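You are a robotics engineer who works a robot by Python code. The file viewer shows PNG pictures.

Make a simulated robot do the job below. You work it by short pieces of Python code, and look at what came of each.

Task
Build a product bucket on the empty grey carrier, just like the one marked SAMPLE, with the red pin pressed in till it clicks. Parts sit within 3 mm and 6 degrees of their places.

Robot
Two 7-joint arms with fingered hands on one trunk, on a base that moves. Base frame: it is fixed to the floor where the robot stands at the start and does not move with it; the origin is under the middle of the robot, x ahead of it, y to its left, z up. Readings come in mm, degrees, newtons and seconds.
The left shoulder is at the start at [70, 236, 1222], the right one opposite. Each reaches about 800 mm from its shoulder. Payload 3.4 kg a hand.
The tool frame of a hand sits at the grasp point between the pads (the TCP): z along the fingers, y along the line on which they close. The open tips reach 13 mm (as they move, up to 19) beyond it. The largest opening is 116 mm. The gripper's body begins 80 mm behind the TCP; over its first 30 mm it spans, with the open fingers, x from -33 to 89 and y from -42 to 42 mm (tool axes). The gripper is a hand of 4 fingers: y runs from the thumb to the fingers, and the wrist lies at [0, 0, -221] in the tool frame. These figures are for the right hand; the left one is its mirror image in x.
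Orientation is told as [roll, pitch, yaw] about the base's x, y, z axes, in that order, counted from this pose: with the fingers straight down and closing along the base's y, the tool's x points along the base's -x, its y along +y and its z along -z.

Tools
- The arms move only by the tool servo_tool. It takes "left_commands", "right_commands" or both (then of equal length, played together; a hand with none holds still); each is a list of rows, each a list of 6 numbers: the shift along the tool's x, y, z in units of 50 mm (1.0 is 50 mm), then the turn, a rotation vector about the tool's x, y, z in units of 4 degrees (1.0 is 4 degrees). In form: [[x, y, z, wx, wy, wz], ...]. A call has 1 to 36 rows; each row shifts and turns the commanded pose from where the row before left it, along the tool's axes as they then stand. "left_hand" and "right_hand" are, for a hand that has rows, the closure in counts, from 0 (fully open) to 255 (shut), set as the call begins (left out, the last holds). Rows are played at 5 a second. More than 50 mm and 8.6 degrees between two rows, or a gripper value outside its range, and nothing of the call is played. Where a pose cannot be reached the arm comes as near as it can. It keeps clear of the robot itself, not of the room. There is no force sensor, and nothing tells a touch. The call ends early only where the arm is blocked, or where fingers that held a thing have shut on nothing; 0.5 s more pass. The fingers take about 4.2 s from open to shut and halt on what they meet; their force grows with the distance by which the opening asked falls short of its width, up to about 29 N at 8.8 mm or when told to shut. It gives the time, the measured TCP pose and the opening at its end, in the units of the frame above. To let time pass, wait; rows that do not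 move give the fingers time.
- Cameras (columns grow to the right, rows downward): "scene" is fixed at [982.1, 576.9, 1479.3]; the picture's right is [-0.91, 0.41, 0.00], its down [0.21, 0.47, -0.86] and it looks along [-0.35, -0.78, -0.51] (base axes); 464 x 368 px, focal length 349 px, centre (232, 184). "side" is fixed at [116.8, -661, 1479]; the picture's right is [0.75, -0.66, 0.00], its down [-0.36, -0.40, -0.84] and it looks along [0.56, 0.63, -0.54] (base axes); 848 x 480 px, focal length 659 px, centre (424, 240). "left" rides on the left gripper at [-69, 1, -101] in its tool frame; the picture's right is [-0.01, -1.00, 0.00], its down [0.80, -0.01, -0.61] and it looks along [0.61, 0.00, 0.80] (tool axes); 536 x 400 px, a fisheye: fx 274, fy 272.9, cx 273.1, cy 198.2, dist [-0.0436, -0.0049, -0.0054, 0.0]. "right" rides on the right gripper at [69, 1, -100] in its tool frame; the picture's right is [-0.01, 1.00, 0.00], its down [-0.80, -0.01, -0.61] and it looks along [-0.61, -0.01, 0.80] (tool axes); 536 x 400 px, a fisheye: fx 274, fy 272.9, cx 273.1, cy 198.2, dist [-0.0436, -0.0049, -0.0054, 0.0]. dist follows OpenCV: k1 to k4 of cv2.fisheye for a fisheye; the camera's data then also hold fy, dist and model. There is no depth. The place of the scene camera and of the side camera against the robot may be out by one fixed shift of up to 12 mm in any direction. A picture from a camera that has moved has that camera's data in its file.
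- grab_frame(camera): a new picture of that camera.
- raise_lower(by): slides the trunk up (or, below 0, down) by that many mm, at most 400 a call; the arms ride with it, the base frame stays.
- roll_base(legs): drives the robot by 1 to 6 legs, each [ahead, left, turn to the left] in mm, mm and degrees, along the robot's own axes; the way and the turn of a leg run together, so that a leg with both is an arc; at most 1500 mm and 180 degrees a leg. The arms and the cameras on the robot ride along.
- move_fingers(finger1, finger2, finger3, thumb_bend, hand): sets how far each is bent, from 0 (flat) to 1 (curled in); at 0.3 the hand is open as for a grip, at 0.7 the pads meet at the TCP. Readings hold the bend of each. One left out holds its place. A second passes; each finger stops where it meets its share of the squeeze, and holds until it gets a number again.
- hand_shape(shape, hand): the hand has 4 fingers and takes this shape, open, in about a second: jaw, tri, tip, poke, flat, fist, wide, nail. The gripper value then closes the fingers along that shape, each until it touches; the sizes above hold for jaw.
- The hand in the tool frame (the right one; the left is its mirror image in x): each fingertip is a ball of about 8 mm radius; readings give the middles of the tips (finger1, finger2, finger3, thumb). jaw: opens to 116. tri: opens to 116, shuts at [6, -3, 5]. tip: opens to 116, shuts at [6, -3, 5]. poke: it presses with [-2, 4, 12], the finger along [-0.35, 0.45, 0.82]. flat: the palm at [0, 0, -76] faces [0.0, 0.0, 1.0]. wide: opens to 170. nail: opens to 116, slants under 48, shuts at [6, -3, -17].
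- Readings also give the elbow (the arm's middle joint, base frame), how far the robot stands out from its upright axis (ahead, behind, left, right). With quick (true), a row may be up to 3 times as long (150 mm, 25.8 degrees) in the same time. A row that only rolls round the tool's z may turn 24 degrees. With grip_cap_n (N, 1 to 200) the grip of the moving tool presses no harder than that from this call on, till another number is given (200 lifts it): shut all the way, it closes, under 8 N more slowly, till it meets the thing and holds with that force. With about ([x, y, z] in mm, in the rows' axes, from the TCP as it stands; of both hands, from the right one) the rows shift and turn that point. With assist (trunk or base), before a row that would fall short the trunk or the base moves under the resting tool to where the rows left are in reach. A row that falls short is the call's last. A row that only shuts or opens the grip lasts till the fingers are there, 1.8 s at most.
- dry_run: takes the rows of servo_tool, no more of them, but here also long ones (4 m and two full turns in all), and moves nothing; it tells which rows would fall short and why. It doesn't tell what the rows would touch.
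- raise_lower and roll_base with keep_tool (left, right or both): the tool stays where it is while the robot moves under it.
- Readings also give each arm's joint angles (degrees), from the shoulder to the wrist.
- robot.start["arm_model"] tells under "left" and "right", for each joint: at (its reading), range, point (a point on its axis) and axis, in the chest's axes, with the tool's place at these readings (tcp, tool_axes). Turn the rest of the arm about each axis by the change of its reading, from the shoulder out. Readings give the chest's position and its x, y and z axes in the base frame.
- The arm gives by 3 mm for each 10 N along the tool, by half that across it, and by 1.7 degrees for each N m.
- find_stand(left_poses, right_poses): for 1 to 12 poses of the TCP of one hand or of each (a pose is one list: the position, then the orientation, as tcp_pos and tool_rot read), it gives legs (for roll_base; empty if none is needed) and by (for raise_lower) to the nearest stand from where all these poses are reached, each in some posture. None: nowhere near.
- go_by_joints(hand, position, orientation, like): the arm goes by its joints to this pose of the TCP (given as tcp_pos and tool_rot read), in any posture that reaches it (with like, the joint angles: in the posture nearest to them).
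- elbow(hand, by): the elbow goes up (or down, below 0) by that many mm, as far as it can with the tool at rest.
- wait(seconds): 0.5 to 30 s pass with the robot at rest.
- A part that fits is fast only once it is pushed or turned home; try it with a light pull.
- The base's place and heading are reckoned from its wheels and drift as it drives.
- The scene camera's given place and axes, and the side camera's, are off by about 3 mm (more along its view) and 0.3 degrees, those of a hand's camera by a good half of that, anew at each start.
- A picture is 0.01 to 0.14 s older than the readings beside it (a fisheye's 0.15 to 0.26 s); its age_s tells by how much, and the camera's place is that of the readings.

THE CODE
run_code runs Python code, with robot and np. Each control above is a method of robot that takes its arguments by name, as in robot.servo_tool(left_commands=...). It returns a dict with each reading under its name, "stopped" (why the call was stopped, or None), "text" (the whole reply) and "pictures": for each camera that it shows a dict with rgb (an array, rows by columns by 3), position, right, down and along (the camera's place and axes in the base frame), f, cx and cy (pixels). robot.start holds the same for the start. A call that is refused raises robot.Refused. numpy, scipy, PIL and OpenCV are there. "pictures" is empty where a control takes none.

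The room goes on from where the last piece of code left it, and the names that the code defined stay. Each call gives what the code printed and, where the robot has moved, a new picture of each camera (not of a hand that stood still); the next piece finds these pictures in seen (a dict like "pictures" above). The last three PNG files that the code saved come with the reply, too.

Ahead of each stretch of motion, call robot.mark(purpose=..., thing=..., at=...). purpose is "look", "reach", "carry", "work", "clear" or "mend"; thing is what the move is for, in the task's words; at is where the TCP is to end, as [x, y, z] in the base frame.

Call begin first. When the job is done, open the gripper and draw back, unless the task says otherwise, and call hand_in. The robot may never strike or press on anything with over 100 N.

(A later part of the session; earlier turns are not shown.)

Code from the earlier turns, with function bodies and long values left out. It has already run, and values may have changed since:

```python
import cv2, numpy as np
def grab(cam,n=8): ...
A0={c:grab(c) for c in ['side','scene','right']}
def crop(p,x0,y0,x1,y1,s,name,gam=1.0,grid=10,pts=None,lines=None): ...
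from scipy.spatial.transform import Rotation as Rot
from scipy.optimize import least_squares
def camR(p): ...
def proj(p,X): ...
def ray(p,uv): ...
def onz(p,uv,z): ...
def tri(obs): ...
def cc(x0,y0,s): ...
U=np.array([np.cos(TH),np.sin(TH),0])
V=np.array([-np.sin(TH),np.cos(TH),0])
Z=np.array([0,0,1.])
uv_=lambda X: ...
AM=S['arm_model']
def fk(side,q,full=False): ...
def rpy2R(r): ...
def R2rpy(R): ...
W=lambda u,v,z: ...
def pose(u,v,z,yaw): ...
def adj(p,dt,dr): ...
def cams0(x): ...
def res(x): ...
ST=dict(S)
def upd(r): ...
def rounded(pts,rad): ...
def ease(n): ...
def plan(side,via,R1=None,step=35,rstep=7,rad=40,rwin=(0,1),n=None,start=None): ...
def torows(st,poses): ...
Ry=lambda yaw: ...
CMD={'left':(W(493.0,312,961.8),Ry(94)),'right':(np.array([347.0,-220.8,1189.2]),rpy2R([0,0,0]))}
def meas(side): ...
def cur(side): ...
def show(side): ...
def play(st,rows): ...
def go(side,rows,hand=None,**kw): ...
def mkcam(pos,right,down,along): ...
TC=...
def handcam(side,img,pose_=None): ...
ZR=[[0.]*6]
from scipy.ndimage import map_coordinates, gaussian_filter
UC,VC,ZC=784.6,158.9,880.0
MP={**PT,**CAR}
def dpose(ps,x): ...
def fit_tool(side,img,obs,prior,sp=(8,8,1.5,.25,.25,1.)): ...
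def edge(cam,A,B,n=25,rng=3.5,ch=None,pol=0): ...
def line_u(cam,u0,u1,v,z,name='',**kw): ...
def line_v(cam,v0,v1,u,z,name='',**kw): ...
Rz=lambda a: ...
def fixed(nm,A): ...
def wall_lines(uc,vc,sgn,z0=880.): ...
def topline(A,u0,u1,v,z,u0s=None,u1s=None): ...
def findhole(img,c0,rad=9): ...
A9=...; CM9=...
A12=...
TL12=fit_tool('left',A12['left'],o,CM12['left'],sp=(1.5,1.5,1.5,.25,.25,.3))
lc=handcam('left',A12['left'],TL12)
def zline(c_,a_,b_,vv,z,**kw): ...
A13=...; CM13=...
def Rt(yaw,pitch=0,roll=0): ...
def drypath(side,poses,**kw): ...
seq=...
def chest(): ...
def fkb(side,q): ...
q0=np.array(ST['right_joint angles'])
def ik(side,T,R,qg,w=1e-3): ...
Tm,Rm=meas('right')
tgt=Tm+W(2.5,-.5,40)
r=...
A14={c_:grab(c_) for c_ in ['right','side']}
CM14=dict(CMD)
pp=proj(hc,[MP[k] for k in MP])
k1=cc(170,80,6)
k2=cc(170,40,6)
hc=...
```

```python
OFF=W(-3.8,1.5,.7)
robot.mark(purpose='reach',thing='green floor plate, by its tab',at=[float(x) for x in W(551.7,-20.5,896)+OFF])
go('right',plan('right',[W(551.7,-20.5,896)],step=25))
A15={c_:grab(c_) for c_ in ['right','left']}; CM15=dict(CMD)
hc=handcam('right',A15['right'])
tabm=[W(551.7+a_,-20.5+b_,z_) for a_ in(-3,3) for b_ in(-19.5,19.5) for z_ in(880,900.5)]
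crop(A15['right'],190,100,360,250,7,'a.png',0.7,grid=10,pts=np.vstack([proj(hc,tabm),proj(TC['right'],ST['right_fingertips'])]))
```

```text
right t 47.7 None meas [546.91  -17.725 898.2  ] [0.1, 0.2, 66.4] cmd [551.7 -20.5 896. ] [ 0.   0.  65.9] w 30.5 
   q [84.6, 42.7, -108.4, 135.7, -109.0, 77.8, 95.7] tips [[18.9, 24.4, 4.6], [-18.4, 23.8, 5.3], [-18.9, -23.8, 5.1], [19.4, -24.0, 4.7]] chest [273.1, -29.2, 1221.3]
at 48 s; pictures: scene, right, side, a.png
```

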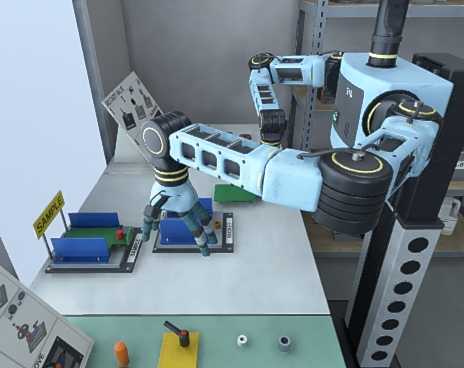

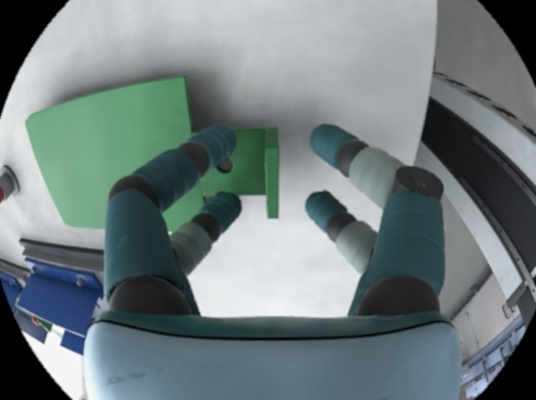

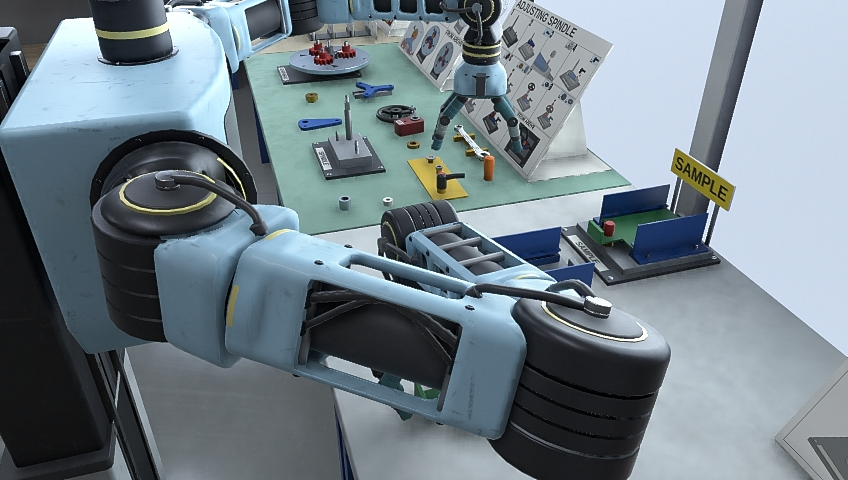

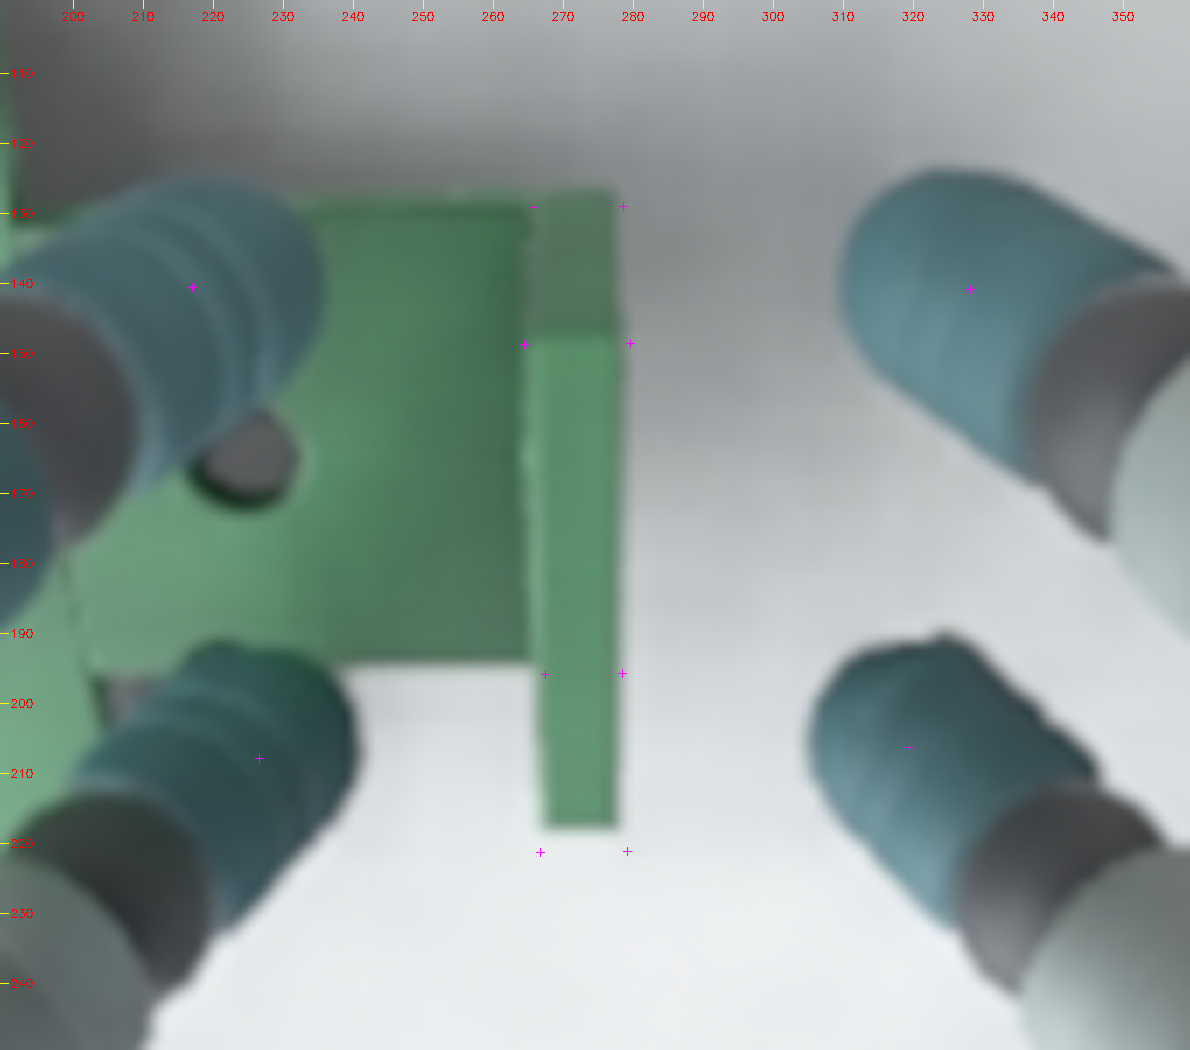

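```python
go('right',torows(CMD['right'],[(W(551.7,-20.7,894.5),Ry(90))])+ZR*5,hand=255)
A16={c_:grab(c_) for c_ in ['right','left','scene']}; CM16=dict(CMD)
crop(A16['right'],190,100,360,250,6,'a.png',0.7,grid=10,pts=proj(TC['right'],ST['right_fingertips']))
ft=np.array(ST['right_fingertips']); gaps=(ft[0,1]-ft[3,1],ft[1,1]-ft[2,1]); print(gaps)
if min(gaps)>13 and np.abs(np.abs(ft[:,0])-19).max()<2:
    robot.mark(purpose='carry',thing='green floor plate, to the grooves of the side walls',at=[float(x) for x in W(545,159,914)+OFF])
    go('right',plan('right',[W(551.7,-20.7,914)],Rt(90,5),step=10))
    A17={c_:grab(c_) for c_ in ['right','left','scene']}; CM17=dict(CMD)
    crop(A17['right'],0,50,360,260,3,'b.png',0.7,grid=20)
    crop(A17['left'],210,260,350,345,8,'c.png',0.7,grid=10)
```

```text
right t 49.5 None meas [545.958 -19.027 895.1  ] [0.1, 0.1, 66.4] cmd [551.7 -20.7 894.5] [ 0.   0.  65.9] w 1.3 
   q [84.3, 42.6, -108.5, 135.5, -109.4, 77.6, 95.6] tips [[18.6, 7.9, 3.7], [-19.2, 7.9, 3.8], [-19.4, -6.5, 3.6], [18.8, -7.7, 4.2]] chest [273.1, -29.4, 1221.3]
(np.float64(15.600000000000001), np.float64(14.4))
right t 50.5 None meas [546.528 -19.32  915.5  ] [-4.7, 0.1, 66.5] cmd [551.7 -20.7 914. ] [-5.   0.  65.9] w 1.3 
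   q [86.4, 43.2, -107.5, 140.3, -112.1, 80.3, 99.8] tips [[18.6, 7.9, 3.7], [-19.2, 7.9, 3.8], [-19.4, -6.5, 3.6], [18.8, -7.7, 4.2]] chest [273.1, -29.3, 1221.3]
at 50 s; pictures: scene, right, side, a.png, b.png, c.png
```

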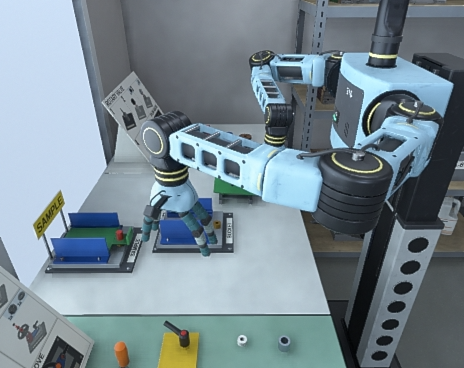

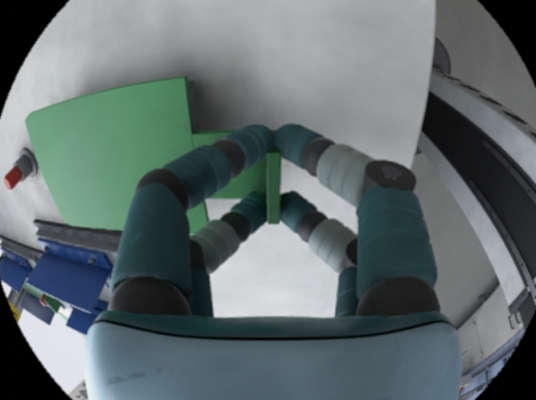

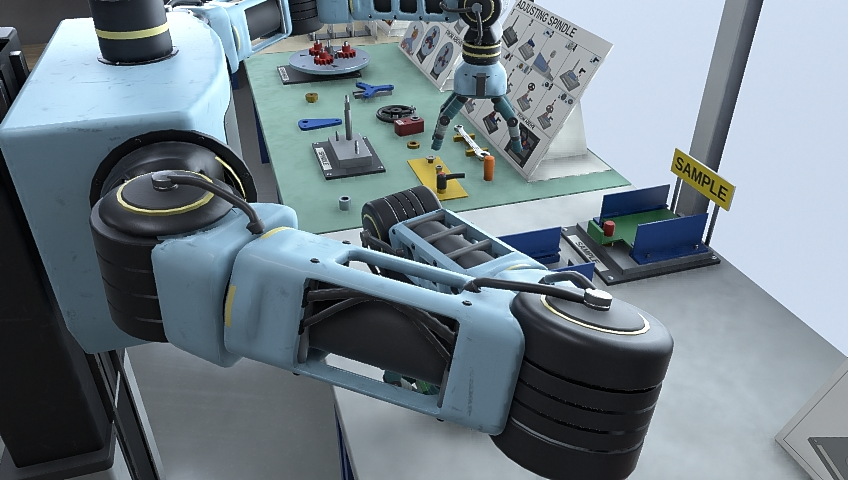

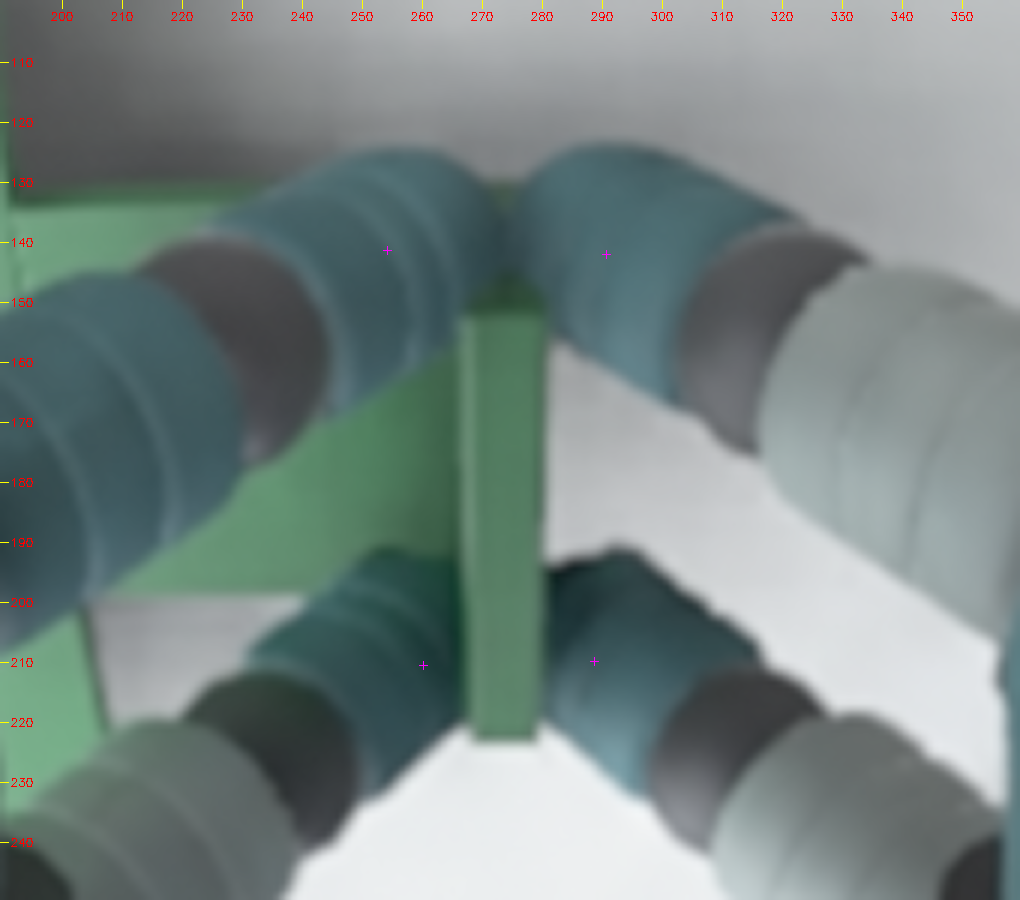

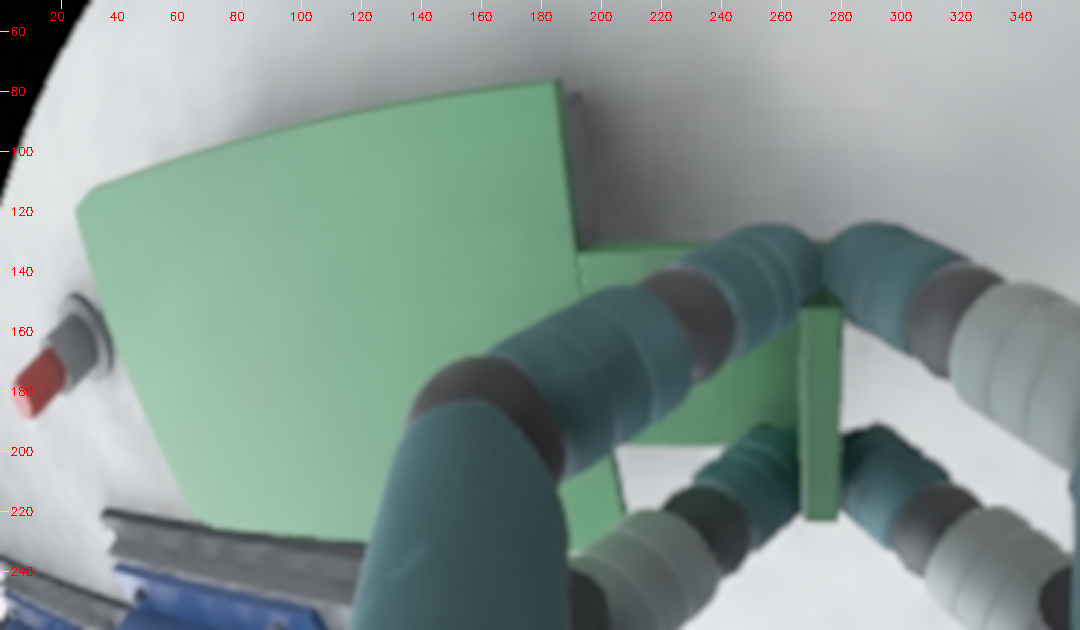

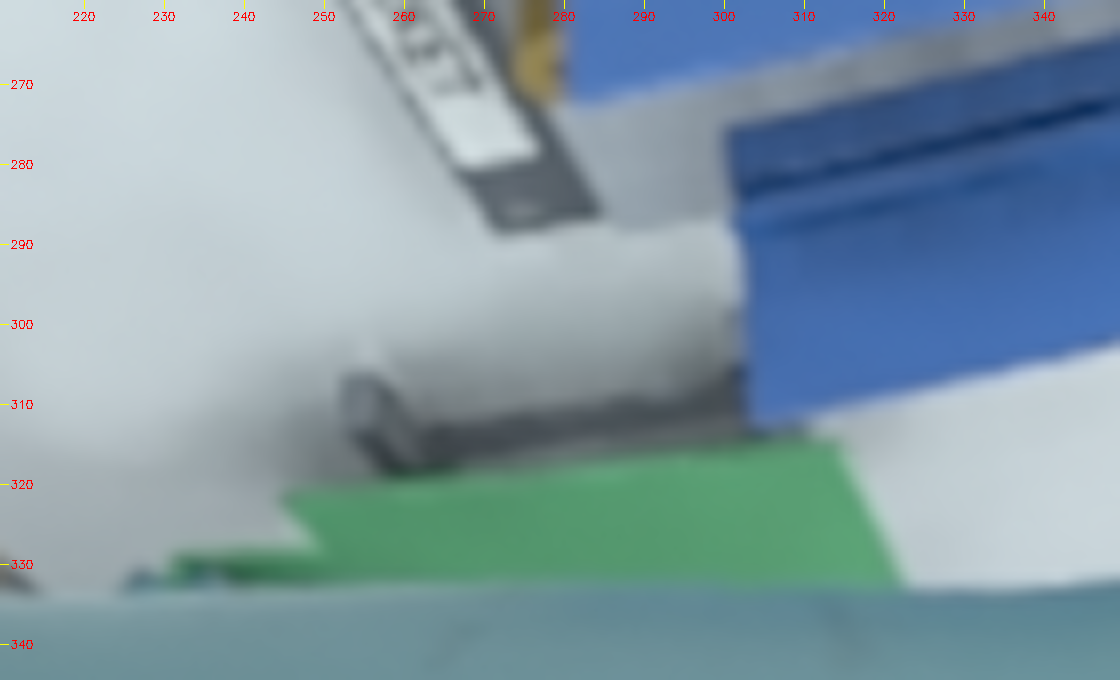

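```python
RT=np.array([U,V,Z]).T
def greenimg(c_):
    q=dict(c_); f=c_['f32']; gch=f[:,:,1]-(f[:,:,0]+f[:,:,2])/2; q['f32']=np.dstack([gch]*3); return q
HW=49.25
SEG_R=[((18,-HW,-3),(134,-HW,-3),24),((145,-42,0),(145,42,0),20),((135,HW,0),(78,HW,0),14),((15,-46,-3),(15,-25,-3),8),((12,-20,-3),(-2,-20,-3),5),((9,20,0),(-4,20,0),5),((15,28,-3),(15,42,-3),4),((-27.5,-14,20),(-27.5,-4,20),4),((-26,20,20),(-24,20,20),2)]
def fit_plate(views,init,sp=(5,5,5,3,3,3),verbose=True):
    ps=init
    for it in range(3):
        data=[]
        for c_,segs in views:
            gi=greenimg(c_)
            for a_,b_,n in segs:
                a_,b_=np.array(a_,float),np.array(b_,float)
                e=edge(gi,ps[0]+ps[1]@a_,ps[0]+ps[1]@b_,n=n,rng=4 if it==0 else 2)
                data.append((c_,a_,b_,np.array([ray(c_,q)[1] for q in e])))
        def pose_(x): return init[0]+RT@x[:3],RT@Rot.from_rotvec(np.radians(x[3:6])).as_matrix()@RT.T@init[1]
        def res(x):
            T,R=pose_(x); out=[x/np.array(sp)]
            for c_,a_,b_,D in data:
                n_=np.cross(T+R@a_-c_['position'],T+R@b_-c_['position']); n_/=np.linalg.norm(n_); out.append(D@n_*c_['f']/.4)
            return np.concatenate(out)
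        so=least_squares(res,np.zeros(6),loss='soft_l1'); ps=pose_(so.x)
    if verbose:
        i=6; rr=[]
        for d_ in data: rr.append(round(float(np.median(so.fun[i:i+len(d_[3])])*.4),2)); i+=len(d_[3])
        print('hole',uv_(ps[0]),'roll,pitch(down),yaw',Rot.from_matrix(RT.T@ps[1]).as_rotvec(degrees=True),'lead',uv_(ps[0]+ps[1]@[145,0,0]),'\n  res',rr)
    return ps
init=(W(576.5,-20.5,879.5),RT)
PP16=fit_plate([(handcam('right',A16['right'],CM16['right']),SEG_R)],init)
def rel(a_,b_): return a_[1].T@(b_[0]-a_[0]),a_[1].T@b_[1]
def comp(a_,b_): return a_[0]+a_[1]@b_[0],a_[1]@b_[1]
PP17=fit_plate([(handcam('right',A17['right'],CM17['right']),SEG_R)],comp(CM17['right'],rel(CM16['right'],PP16)))
PP15=fit_plate([(handcam('right',A15['right'],CM15['right']),SEG_R)],init)
SEG_S=[((18,-HW,-3),(134,-HW,-3),20),((145,-42,0),(145,42,0),20),((135,HW,0),(18,HW,0),20),((15,-46,-3),(15,-28,-3),6),((15,28,-3),(15,46,-3),6),((10,-20,-3),(-24,-20,-3),8),((12,20,0),(-12,20,0),8),((-27.5,-17,-3),(-27.5,17,-3),8),((-26,20,20),(-24,20,20),2)]
SEG_C=[((18,-HW,0),(134,-HW,0),20),((145,-42,0),(145,42,0),20),((135,HW,-3),(18,HW,-3),20),((10,-20,0),(-15,-20,0),8),((10,20,-3),(-22,20,-3),8)]
PP0=fit_plate([(fixed('side',A0),SEG_S),(fixed('scene',A0),SEG_C)],init)
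```

```text
hole [577.103 -18.394 877.272] roll,pitch(down),yaw [-0.11   0.065 -0.52 ] lead [722.097 -19.709 877.108] 
  res [0.01, -0.06, 0.04, 0.25, -0.0, -0.06, 0.53, -2.08, 0.49]
hole [578.252 -18.588 898.924] roll,pitch(down),yaw [-0.126 -3.922 -0.297] lead [722.91  -19.329 908.841] 
  res [0.04, -0.18, 0.12, 0.21, 0.27, -0.27, 0.73, -1.93, 0.41]
hole [577.709 -18.234 874.851] roll,pitch(down),yaw [ 0.086 -0.336  0.223] lead [722.705 -17.67  875.703] 
  res [0.02, -0.02, 0.02, 0.47, -1.53, -1.99, 0.67, -1.75, -0.36]
hole [574.358 -19.692 880.769] roll,pitch(down),yaw [-0.507  0.352 -0.046] lead [719.355 -19.811 879.879] 
  res [-0.19, -0.09, -0.11, 0.36, 0.7, 0.51, -0.41, -0.12, 0.87, -0.27, -0.21, -0.56, 0.42, -0.2]
at 50 s; pictures: none, as the robot has not moved
```

```python
def vprofile(c_,us,v,zs):
    out=[]
    for z in zs:
        q=proj(c_,[W(u,v,z) for u in us]); out.append([map_coordinates(c_['f32'][:,:,k],[q[:,1],q[:,0]],order=1).mean() for k in range(3)])
    return np.array(out)
zs=np.arange(876,912,.5)
c9=handcam('left',A9['left'],(CM9['left'][0]+W(-.5,-1.1,0),CM9['left'][1]))
p9=vprofile(c9,np.linspace(728,790,30),VC+43.2,zs)
ps_=vprofile(fixed('side',A12),np.linspace(726,790,60),VC+43.2,zs)
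pl=vprofile(lc,np.linspace(726,820,60),VC-43.2,zs)
for z,a_,b_,c_ in zip(zs,p9,ps_,pl): print(z,a_.round(),b_.round(),c_.round())
SEG_SS=[((145,-25,0),(145,38,0),12),((10,-20,-3),(-24,-20,-3),8),((-27.5,-17,-3),(-27.5,17,-3),8),((-26,20,20),(-24,20,20),2),((15,-40,-3),(15,-28,-3),6)]
SEG_SC=[((145,-40,0),(145,10,0),12),((10,20,-3),(-22,20,-3),8),((-10,-20,0),(-16,-20,0),3),((15,26,-3),(15,38,-3),4)]
PS=fit_plate([(fixed('side',A0),SEG_SS),(fixed('scene',A0),SEG_SC)],(W(949.3,227.8,898),RT),sp=(5,5,5,.05,.05,.3))
PP0=fit_plate([(fixed('side',A0),SEG_SS),(fixed('scene',A0),SEG_SC)],init,sp=(5,5,5,.05,.05,.3))
```

```text
876.0 [71. 80. 89.] [81. 89. 97.] [ 91. 103. 117.]
876.5 [71. 79. 88.] [80. 88. 97.] [ 91. 103. 117.]
877.0 [70. 79. 88.] [80. 88. 97.] [ 90. 103. 117.]
877.5 [69. 78. 88.] [80. 88. 97.] [ 90. 102. 117.]
878.0 [67. 76. 87.] [80. 88. 98.] [ 89. 101. 117.]
878.5 [64. 73. 85.] [80. 89. 99.] [ 86.  99. 116.]
879.0 [60. 70. 83.] [ 80.  89. 100.] [ 84.  97. 115.]
879.5 [55. 65. 80.] [ 79.  87. 100.] [ 80.  93. 113.]
880.0 [48. 59. 76.] [74. 83. 97.] [ 75.  89. 111.]
880.5 [42. 53. 72.] [65. 74. 90.] [ 69.  84. 108.]
881.0 [35. 47. 68.] [52. 62. 80.] [ 62.  78. 105.]
881.5 [30. 42. 65.] [39. 50. 69.] [ 55.  72. 101.]
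882.0 [26. 38. 63.] [28. 39. 61.] [49. 66. 98.]
882.5 [23. 37. 62.] [21. 33. 57.] [42. 61. 95.]
883.0 [22. 36. 63.] [18. 31. 56.] [37. 56. 93.]
883.5 [22. 36. 64.] [17. 31. 58.] [33. 53. 92.]
884.0 [22. 36. 65.] [17. 32. 60.] [30. 51. 91.]
884.5 [22. 37. 66.] [18. 33. 62.] [28. 50. 92.]
885.0 [22. 37. 67.] [19. 34. 64.] [27. 50. 93.]
885.5 [22. 37. 68.] [19. 34. 65.] [27. 50. 94.]
886.0 [23. 38. 68.] [19. 35. 66.] [27. 50. 95.]
886.5 [23. 38. 69.] [19. 35. 66.] [27. 50. 95.]
887.0 [23. 38. 70.] [19. 35. 67.] [27. 51. 96.]
887.5 [23. 39. 70.] [19. 35. 67.] [27. 51. 97.]
888.0 [24. 39. 71.] [19. 35. 67.] [27. 51. 97.]
888.5 [24. 40. 71.] [19. 35. 67.] [27. 51. 97.]
889.0 [24. 40. 72.] [19. 35. 68.] [27. 51. 98.]
889.5 [24. 40. 73.] [19. 36. 68.] [28. 52. 98.]
890.0 [24. 40. 73.] [20. 36. 69.] [28. 52. 98.]
890.5 [25. 41. 73.] [20. 36. 69.] [28. 52. 98.]
891.0 [25. 41. 73.] [20. 36. 69.] [29. 52. 98.]
891.5 [25. 41. 73.] [21. 37. 69.] [29. 52. 97.]
892.0 [24. 40. 72.] [22. 38. 70.] [29. 52. 97.]
892.5 [24. 39. 70.] [25. 40. 72.] [29. 51. 95.]
893.0 [23. 38. 68.] [28. 43. 74.] [28. 50. 93.]
893.5 [21. 36. 66.] [29. 44. 74.] [26. 48. 91.]
894.0 [20. 34. 62.] [28. 42. 71.] [24. 46. 87.]
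894.5 [18. 32. 59.] [23. 36. 63.] [22. 43. 84.]
895.0 [16. 30. 57.] [16. 28. 54.] [19. 40. 80.]
895.5 [15. 28. 55.] [10. 21. 46.] [16. 37. 77.]
896.0 [14. 27. 54.] [ 6. 16. 41.] [14. 35. 74.]
896.5 [14. 28. 54.] [ 4. 14. 38.] [13. 34. 73.]
897.0 [15. 29. 56.] [ 4. 14. 38.] [13. 34. 74.]
897.5 [17. 31. 59.] [ 5. 15. 39.] [14. 36. 77.]
898.0 [19. 34. 63.] [ 7. 18. 43.] [17. 39. 81.]
898.5 [21. 37. 68.] [10. 22. 49.] [20. 43. 86.]
899.0 [24. 40. 73.] [16. 29. 57.] [23. 47. 92.]
899.5 [25. 42. 76.] [21. 35. 65.] [27. 51. 98.]
900.0 [26. 44. 79.] [26. 41. 72.] [ 30.  55. 103.]
900.5 [27. 45. 81.] [28. 44. 77.] [ 32.  58. 107.]
901.0 [26. 45. 82.] [29. 46. 80.] [ 33.  60. 111.]
901.5 [26. 45. 83.] [28. 46. 81.] [ 34.  61. 114.]
902.0 [25. 45. 85.] [27. 45. 82.] [ 34.  62. 115.]
902.5 [25. 45. 86.] [26. 45. 83.] [ 34.  62. 116.]
903.0 [24. 46. 87.] [25. 45. 83.] [ 33.  62. 116.]
903.5 [24. 46. 89.] [24. 44. 83.] [ 32.  61. 115.]
904.0 [23. 47. 91.] [22. 43. 83.] [ 30.  59. 114.]
904.5 [23. 47. 92.] [20. 42. 82.] [ 28.  58. 113.]
905.0 [23. 47. 94.] [18. 40. 80.] [ 26.  56. 111.]
905.5 [22. 48. 95.] [16. 38. 79.] [ 25.  54. 109.]
906.0 [22. 48. 95.] [14. 37. 79.] [ 23.  53. 108.]
906.5 [21. 48. 95.] [14. 37. 79.] [ 22.  52. 107.]
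907.0 [21. 47. 95.] [13. 37. 79.] [ 22.  52. 107.]
907.5 [21. 47. 95.] [14. 37. 79.] [ 22.  52. 107.]
908.0 [20. 47. 94.] [14. 38. 79.] [ 23.  53. 108.]
908.5 [20. 46. 94.] [15. 38. 80.] [ 24.  54. 110.]
909.0 [20. 46. 93.] [16. 39. 80.] [ 25.  55. 111.]
909.5 [20. 46. 92.] [17. 39. 80.] [ 26.  56. 113.]
910.0 [20. 45. 91.] [18. 40. 80.] [ 27.  57. 114.]
910.5 [19. 45. 90.] [19. 40. 81.] [ 28.  58. 116.]
911.0 [19. 44. 89.] [20. 41. 81.] [ 29.  59. 117.]
911.5 [19. 44. 88.] [20. 41. 81.] [ 29.  60. 118.]
hole [949.762 228.62  897.783] roll,pitch(down),yaw [-0.001  0.003 -0.045] lead [1094.762  228.505  897.776] 
  res [-0.01, -0.07, -0.06, -0.1, 0.07, 0.03, 0.09, -0.78, -0.03]
hole [574.103 -19.051 880.868] roll,pitch(down),yaw [-0.002  0.033  0.494] lead [719.098 -17.802 880.784] 
  res [-0.22, 0.19, 0.07, 1.09, 0.35, -0.32, -0.24, 0.5, 0.19]
at 50 s; pictures: none, as the robot has not moved
```

```python
true16=(W(575.2,-19.8,880.4),Rz(-.5)@RT)
bias=rel(PP16,true16)
G=rel(CM17['right'],comp(PP17,bias))
def inv(a_): return -a_[1].T@a_[0],a_[1].T
def platepose(ul,v,zl,pitch=0,yaw=-.15,roll=0):
    R=RT@Rot.from_rotvec([roll,pitch,yaw],degrees=True).as_matrix(); return W(ul,v,zl)-R@[145,0,0],R
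T1,R1=comp(platepose(714,VC,899.3),inv(G)); print(uv_(T1),R2rpy(R1))
t=uv_(T1)
rows=plan('right',[W(t[0]-5,25,918),W(t[0]-5,t[1],918),T1],R1,rad=25,step=30,rwin=(0,.8))
dr=robot.dry_run(right_commands=rows); print(len(rows),dr['text'])
def plate_lines(ps):
    o=[(15,-HW,0),(137,-HW,0),(145,-46,0),(145,46,0),(137,HW,0),(15,HW,0),(15,20,0),(-22.5,20,0)]
    return np.array([ps[0]+ps[1]@np.array(q,float) for q in o])
GP=[W(UC-65,VC+s_*v_,z_) for s_ in(1,-1) for v_ in(43.2,50) for z_ in(894.7,899.2)]
def look_plate(A):
    A.update({c_:grab(c_) for c_ in ['right','left','scene','side']}); A['cmd']=CMD['right']
    crop(A['right'],0,80,150,280,6,'a.png',0.6)
    crop(A['left'],235,215,335,315,10,'b.png',0.7)
    crop(A['side'],400,225,560,345,7,'c.png',0.7)
if 'every row is in reach' in dr['text']:
    go('right',rows); A18={}; look_plate(A18)
```

```text
[545.46  158.523 913.056] [-1.013 -0.026 66.023]
9 every row is in reach
right fingertips at the last pose, as now bent (base frame): [[543.0, -88.0, 910.0], [558.0, -53.0, 910.0], [571.0, -59.0, 911.0], [556.0, -94.0, 910.0]]
right t 52.7 None meas [539.496 160.481 915.1  ] [-0.9, 0.1, 66.5] cmd [545.46  158.523 913.056] [-1.013 -0.026 66.023] w 1.3 
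   q [81.8, 2.9, -99.4, 109.6, -102.1, 84.0, 108.0] tips [[18.6, 7.9, 3.7], [-19.2, 7.9, 3.8], [-19.4, -6.5, 3.6], [18.8, -7.7, 4.2]] chest [272.2, -28.6, 1219.6]
at 53 s; pictures: scene, right, side, a.png, b.png, c.png
```

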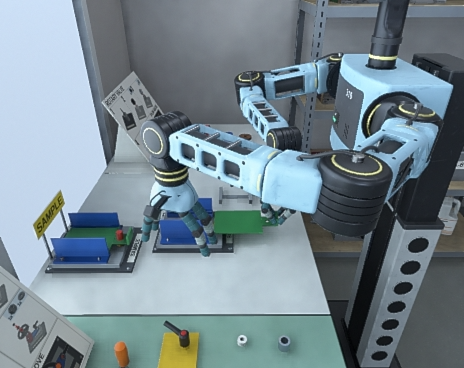

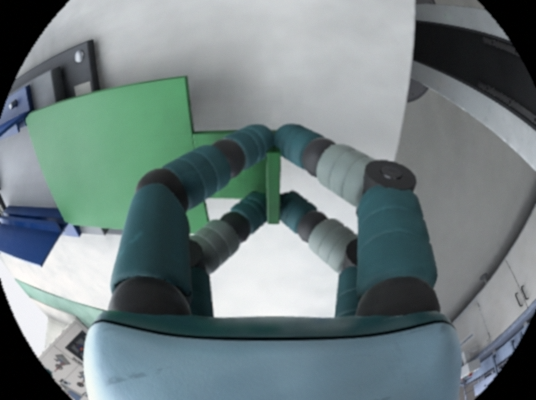

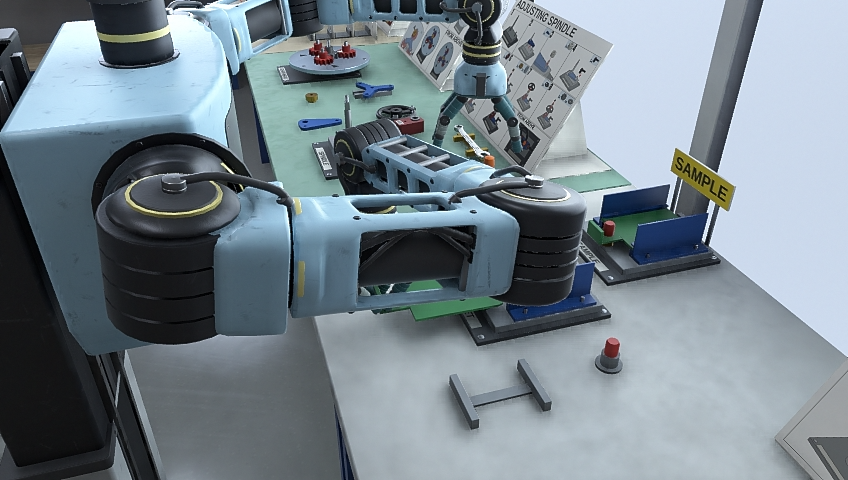

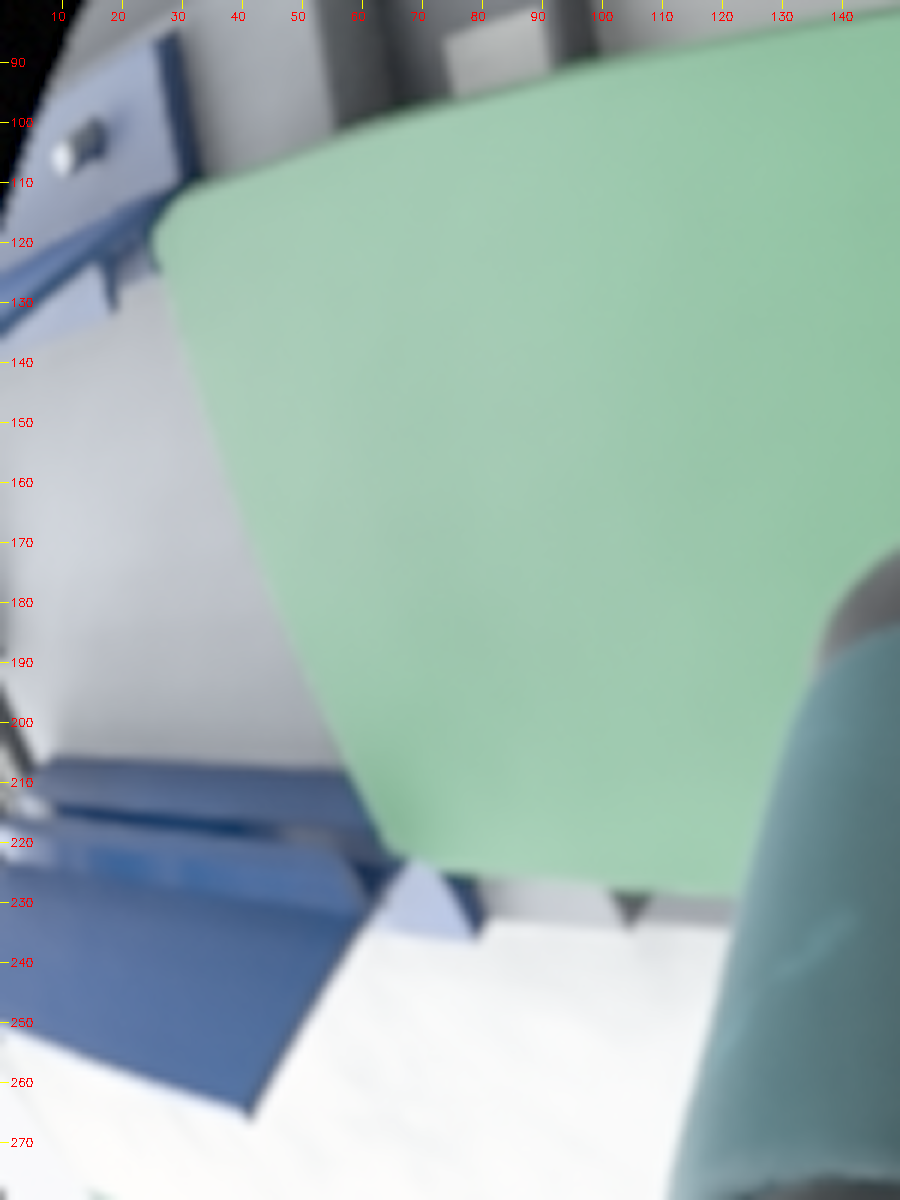

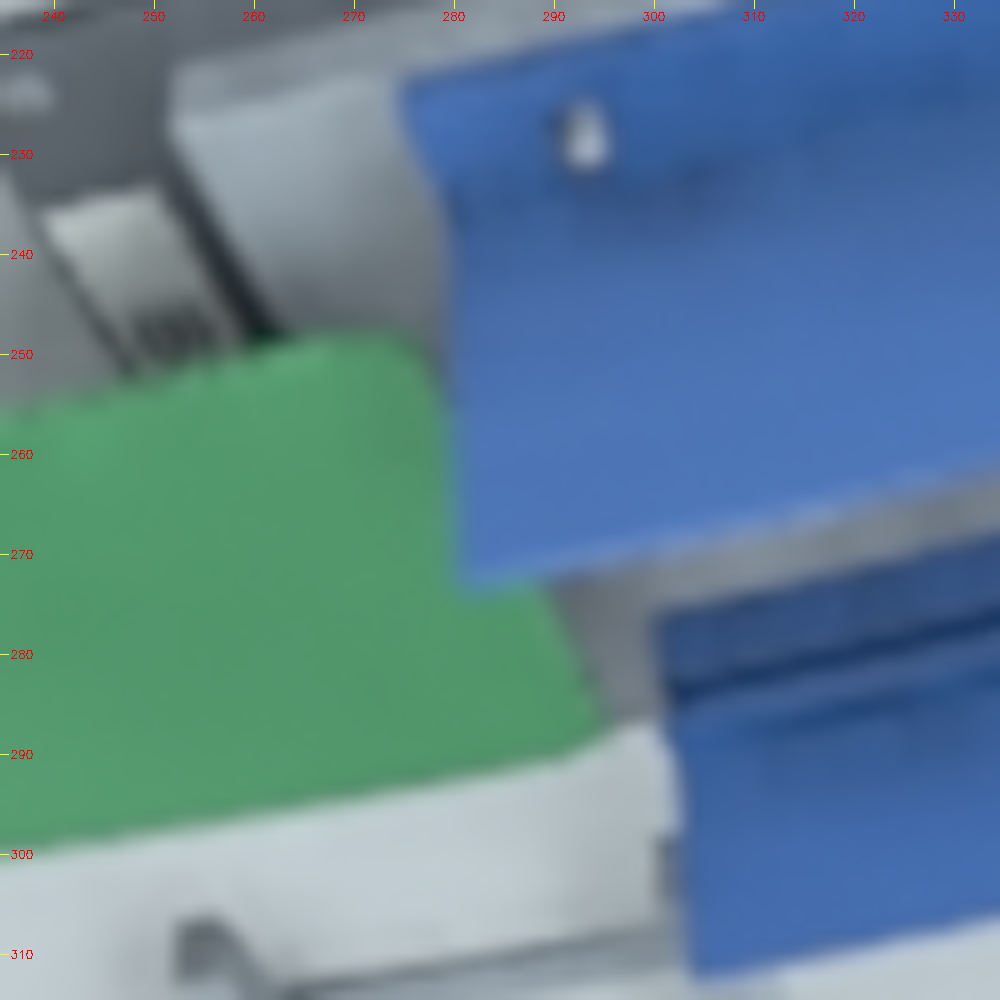

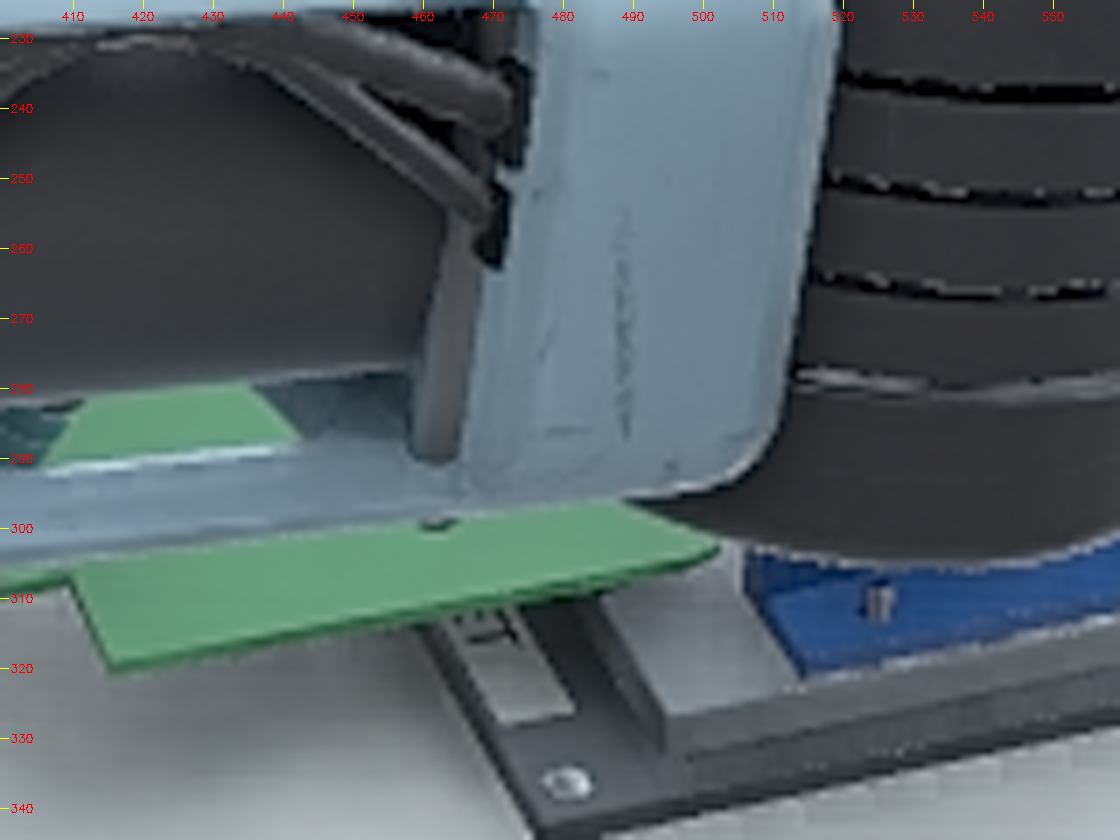

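```python
def align(ref,img,box):
    x0,y0,x1,y1=box; a_=ref['f32'][y0:y1,x0:x1].mean(2).astype(np.float32); b_=img['f32'][y0:y1,x0:x1].mean(2).astype(np.float32)
    M=np.eye(2,3,dtype=np.float32); c_,M=cv2.findTransformECC(a_,b_,M,cv2.MOTION_TRANSLATION,(3,100,1e-6),None,1); return M[:,2],c_
def leftcam(A):
    sh=[align(A12['left'],A['left'],b_) for b_ in [(305,255,375,305),(285,180,380,240)]]; print('left shift',sh)
    q=handcam('left',A['left'],TL12); d=np.mean([s_[0] for s_ in sh],0); q['cx']+=d[0]; q['cy']+=d[1]; return q
lc18=leftcam(A18)
k1=cc(0,80,6)
o=[('dFR',k1(63,158),.6),('sFR',np.array([79.5,56.5]),1),(W(UC-65,VC+51.5,941.2),k1(249,1118),.6),(W(UC-65,VC+73,885.5),k1(477,938),.8),(W(UC-65,VC-73,885.5),k1(156,38),.8),(W(UC-65,VC-43.2,902),k1(113,310),1)]
TR18=fit_tool('right',A18['right'],o,A18['cmd'],sp=(2,2,2,.25,.25,.3))
rc18=handcam('right',A18['right'],TR18)
ini=comp(A18['cmd'],G)
SEG_L=[((18,-HW,0),(134,-HW,0),24),((135,HW,-3),(18,HW,-3),24),((145,-42,0),(145,-15,0),8),((15,25,0),(15,46,0),5)]
SEG_S2=[((18,-HW,-3),(134,-HW,-3),24),((15,-46,-3),(15,-28,-3),6)]
SEG_C2=[((18,-HW,0),(125,-HW,0),20),((125,HW,-3),(18,HW,-3),20)]
print('right only'); p1=fit_plate([(rc18,SEG_R)],ini); print(' debiased lead',uv_(comp(comp(p1,bias),(np.array([145.,0,0]),np.eye(3)))[0]))
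print('left+side'); p2=fit_plate([(lc18,SEG_L),(fixed('side',A18),SEG_S2)],ini)
print('left+right'); p3=fit_plate([(lc18,SEG_L),(rc18,SEG_R)],ini)
print('all'); p4=fit_plate([(lc18,SEG_L),(rc18,SEG_R),(fixed('side',A18),SEG_S2),(fixed('scene',A18),SEG_C2)],ini)
zs=np.arange(890,904,.25)
for c_,v_,us in [(rc18,VC+43.2,(745,800)),(lc18,VC-43.2,(726,800))]:
    pr=vprofile(c_,np.linspace(*us,40),v_,zs).sum(1); print('dark band z',zs[pr.argmin()])
for nm,c_,box,s_ in [('a.png',rc18,(0,95,110,245),8),('b.png',lc18,(255,235,325,305),14)]:
    Lp=plate_lines(p4); Lp=np.vstack([np.linspace(a_,b_,10) for a_,b_ in zip(Lp[:-1],Lp[1:])])
    crop(c_,*box,s_,nm,0.6,pts=proj(c_,GP),lines=[proj(c_,Lp)])
crop(rc18,30,200,90,245,18,'c.png',0.5)
```

```text
left shift [(array([-0.162,  0.017], dtype=float32), 0.9911924917190391), (array([-0.153,  0.011], dtype=float32), 0.9982136650229068)]
dx [-3.494 -2.281  1.866 -0.072 -0.046  0.012] tool [543.202 155.014 914.923] [-1.084  0.021 66.035] 
 res [-0.7  0.2 -0.5  0.2  0.1 -0.1  1.   0.9 -0.4 -1.2  0.8 -0.8]
right only
hole [568.941 157.425 897.585] roll,pitch(down),yaw [-0.218  0.248 -0.444] lead [713.935 156.301 896.96 ] 
  res [0.05, -0.15, 0.2, 0.37, 0.56, -0.46, 0.17, -2.07, 0.52]
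 debiased lead [712.045 154.949 900.261]
left+side
hole [567.857 159.022 901.095] roll,pitch(down),yaw [-0.073  0.713 -0.606] lead [712.837 157.486 899.292] 
  res [-0.06, -0.03, -0.52, 0.26, 0.02, 0.29]
left+right
hole [567.982 156.782 899.513] roll,pitch(down),yaw [-0.554  0.741 -0.28 ] lead [712.968 156.065 897.642] 
  res [-0.08, -0.18, -1.02, -0.6, -0.19, -0.16, -0.16, 0.74, 0.16, -1.41, 1.0, -0.88, 1.93]
all
hole [567.954 156.838 899.562] roll,pitch(down),yaw [-0.843  0.728 -0.238] lead [712.941 156.223 897.724] 
  res [-0.2, -0.33, -0.97, -0.63, 0.08, -0.23, -0.12, 0.58, -0.04, -1.43, 1.13, -0.8, 1.98, -1.29, 0.3, -0.58, 0.33]
dark band z 896.25
dark band z 896.5
at 53 s; pictures: a.png, b.png, c.png
```

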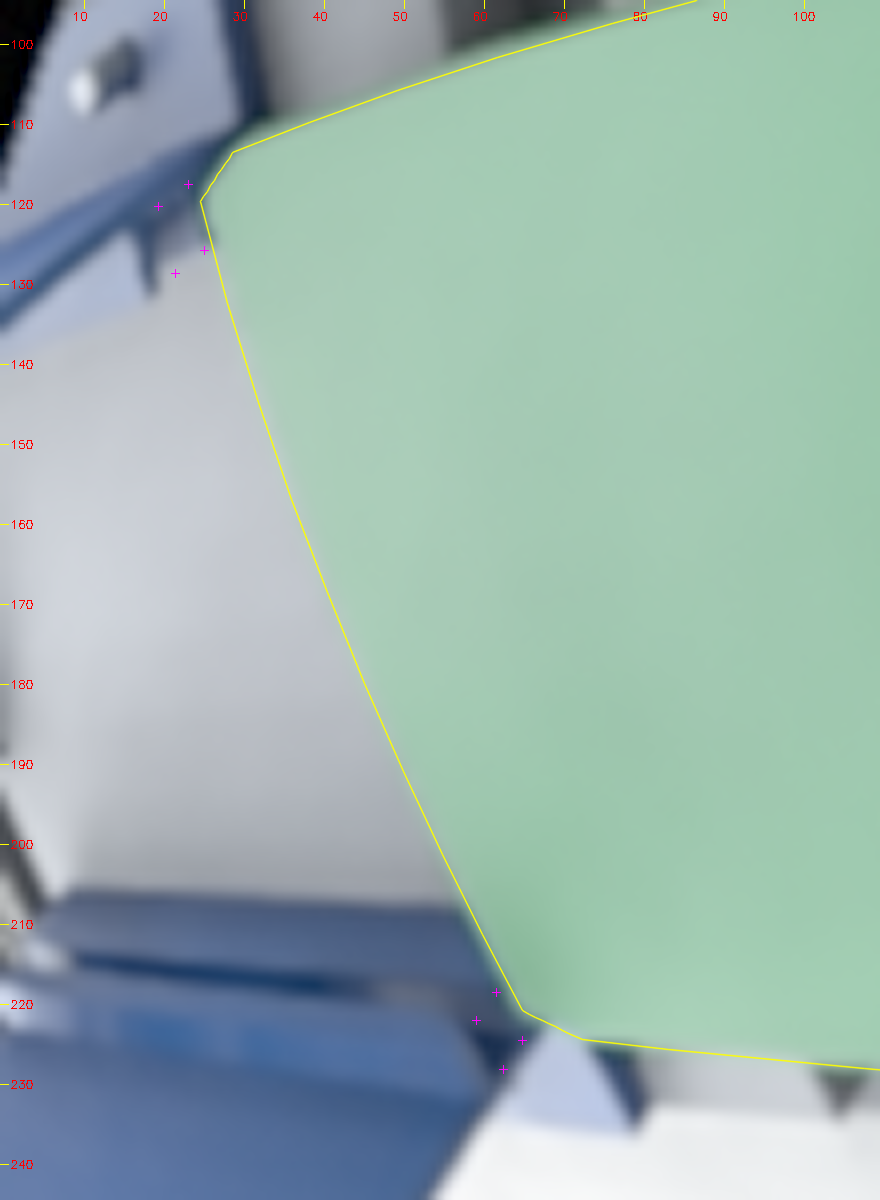

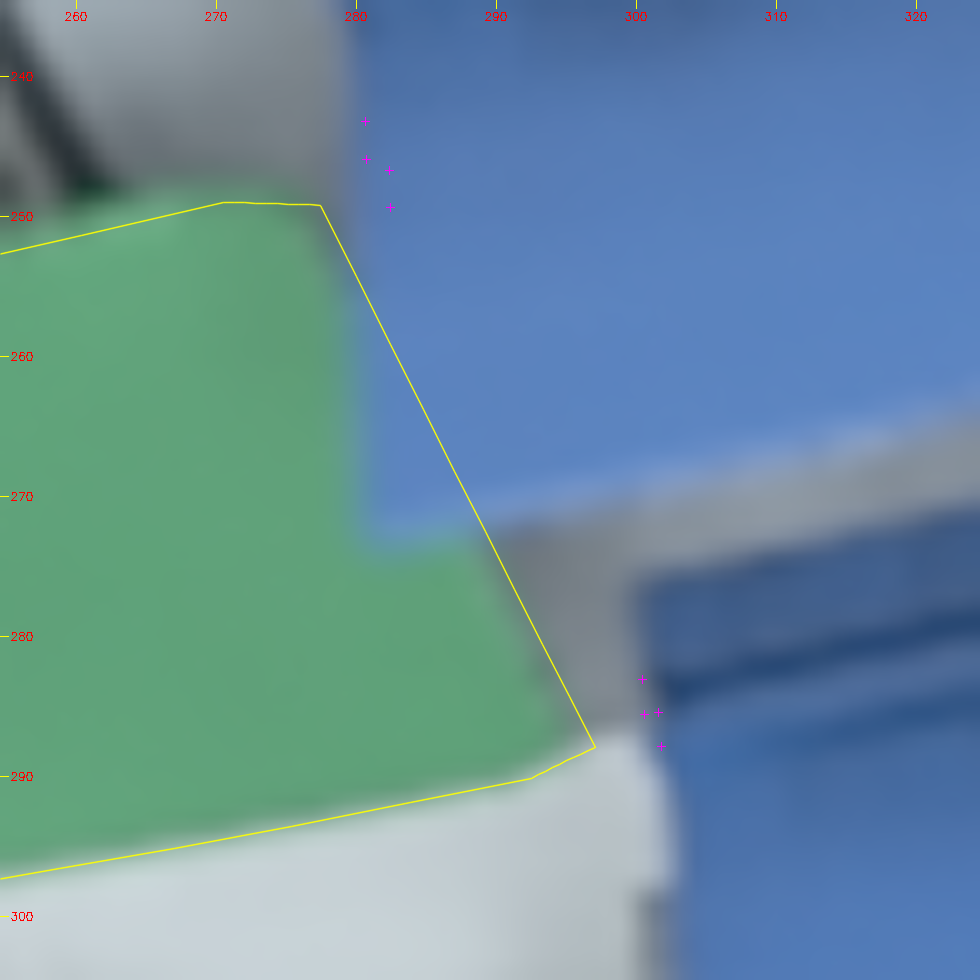

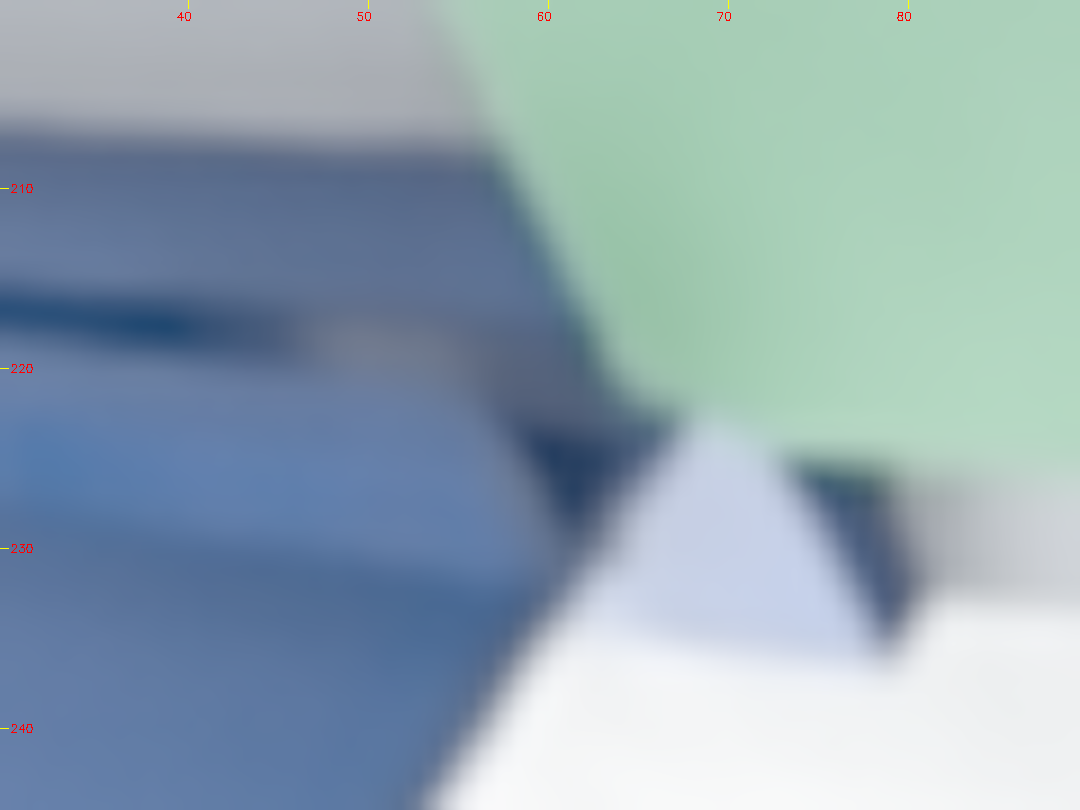

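```python
est=platepose(712.8,156.3,898.4,pitch=.5,yaw=-.42)
G=rel(CMD['right'],est)
robot.mark(purpose='work',thing='green floor plate, slid along the grooves to the stop',at=[float(x) for x in W(678,163,913)])
poses=[comp(platepose(u_,v_,898.6,pitch=p_,yaw=y_),inv(G)) for u_,v_,p_,y_ in [(713.8,157.8,.2,-.27),(715.5,158.8,0,-.15),(718.5,158.8,0,-.15),(722.5,158.8,0,-.15),(726,158.8,0,-.15),(728,158.8,0,-.15)]]
go('right',torows(CMD['right'],poses)); A19={}; look_plate(A19)
pa=fit_plate([(handcam('right',A18['right'],A18['cmd']),SEG_R)],comp(A18['cmd'],G)); pb=fit_plate([(handcam('right',A19['right'],A18['cmd']),SEG_R)],comp(A18['cmd'],G))
```

```text
right t 54.2 None meas [546.285 162.203 913.4  ] [-1.0, 0.2, 67.3] cmd [560.53  160.234 911.796] [-1.513 -0.023 66.293] w 1.3 
   q [81.9, 2.9, -99.4, 107.3, -101.7, 83.6, 105.0] tips [[18.6, 7.9, 3.7], [-19.2, 7.9, 3.8], [-19.4, -6.5, 3.6], [18.8, -7.7, 4.2]] chest [269.0, -26.6, 1219.7]
hole [571.171 160.936 895.704] roll,pitch(down),yaw [-0.175  0.323 -0.453] lead [716.164 159.789 894.888] 
  res [0.05, -0.15, 0.2, 0.37, 0.56, -0.46, 0.17, -2.09, 0.53]
hole [570.846 160.791 896.011] roll,pitch(down),yaw [ 0.05   0.447 -0.234] lead [715.841 160.199 894.88 ] 
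  res [0.04, -0.11, 0.09, 0.35, 0.69, -0.31, 0.14, -2.15, 0.68]
at 54 s; pictures: scene, right, side, a.png, b.png, c.png
```

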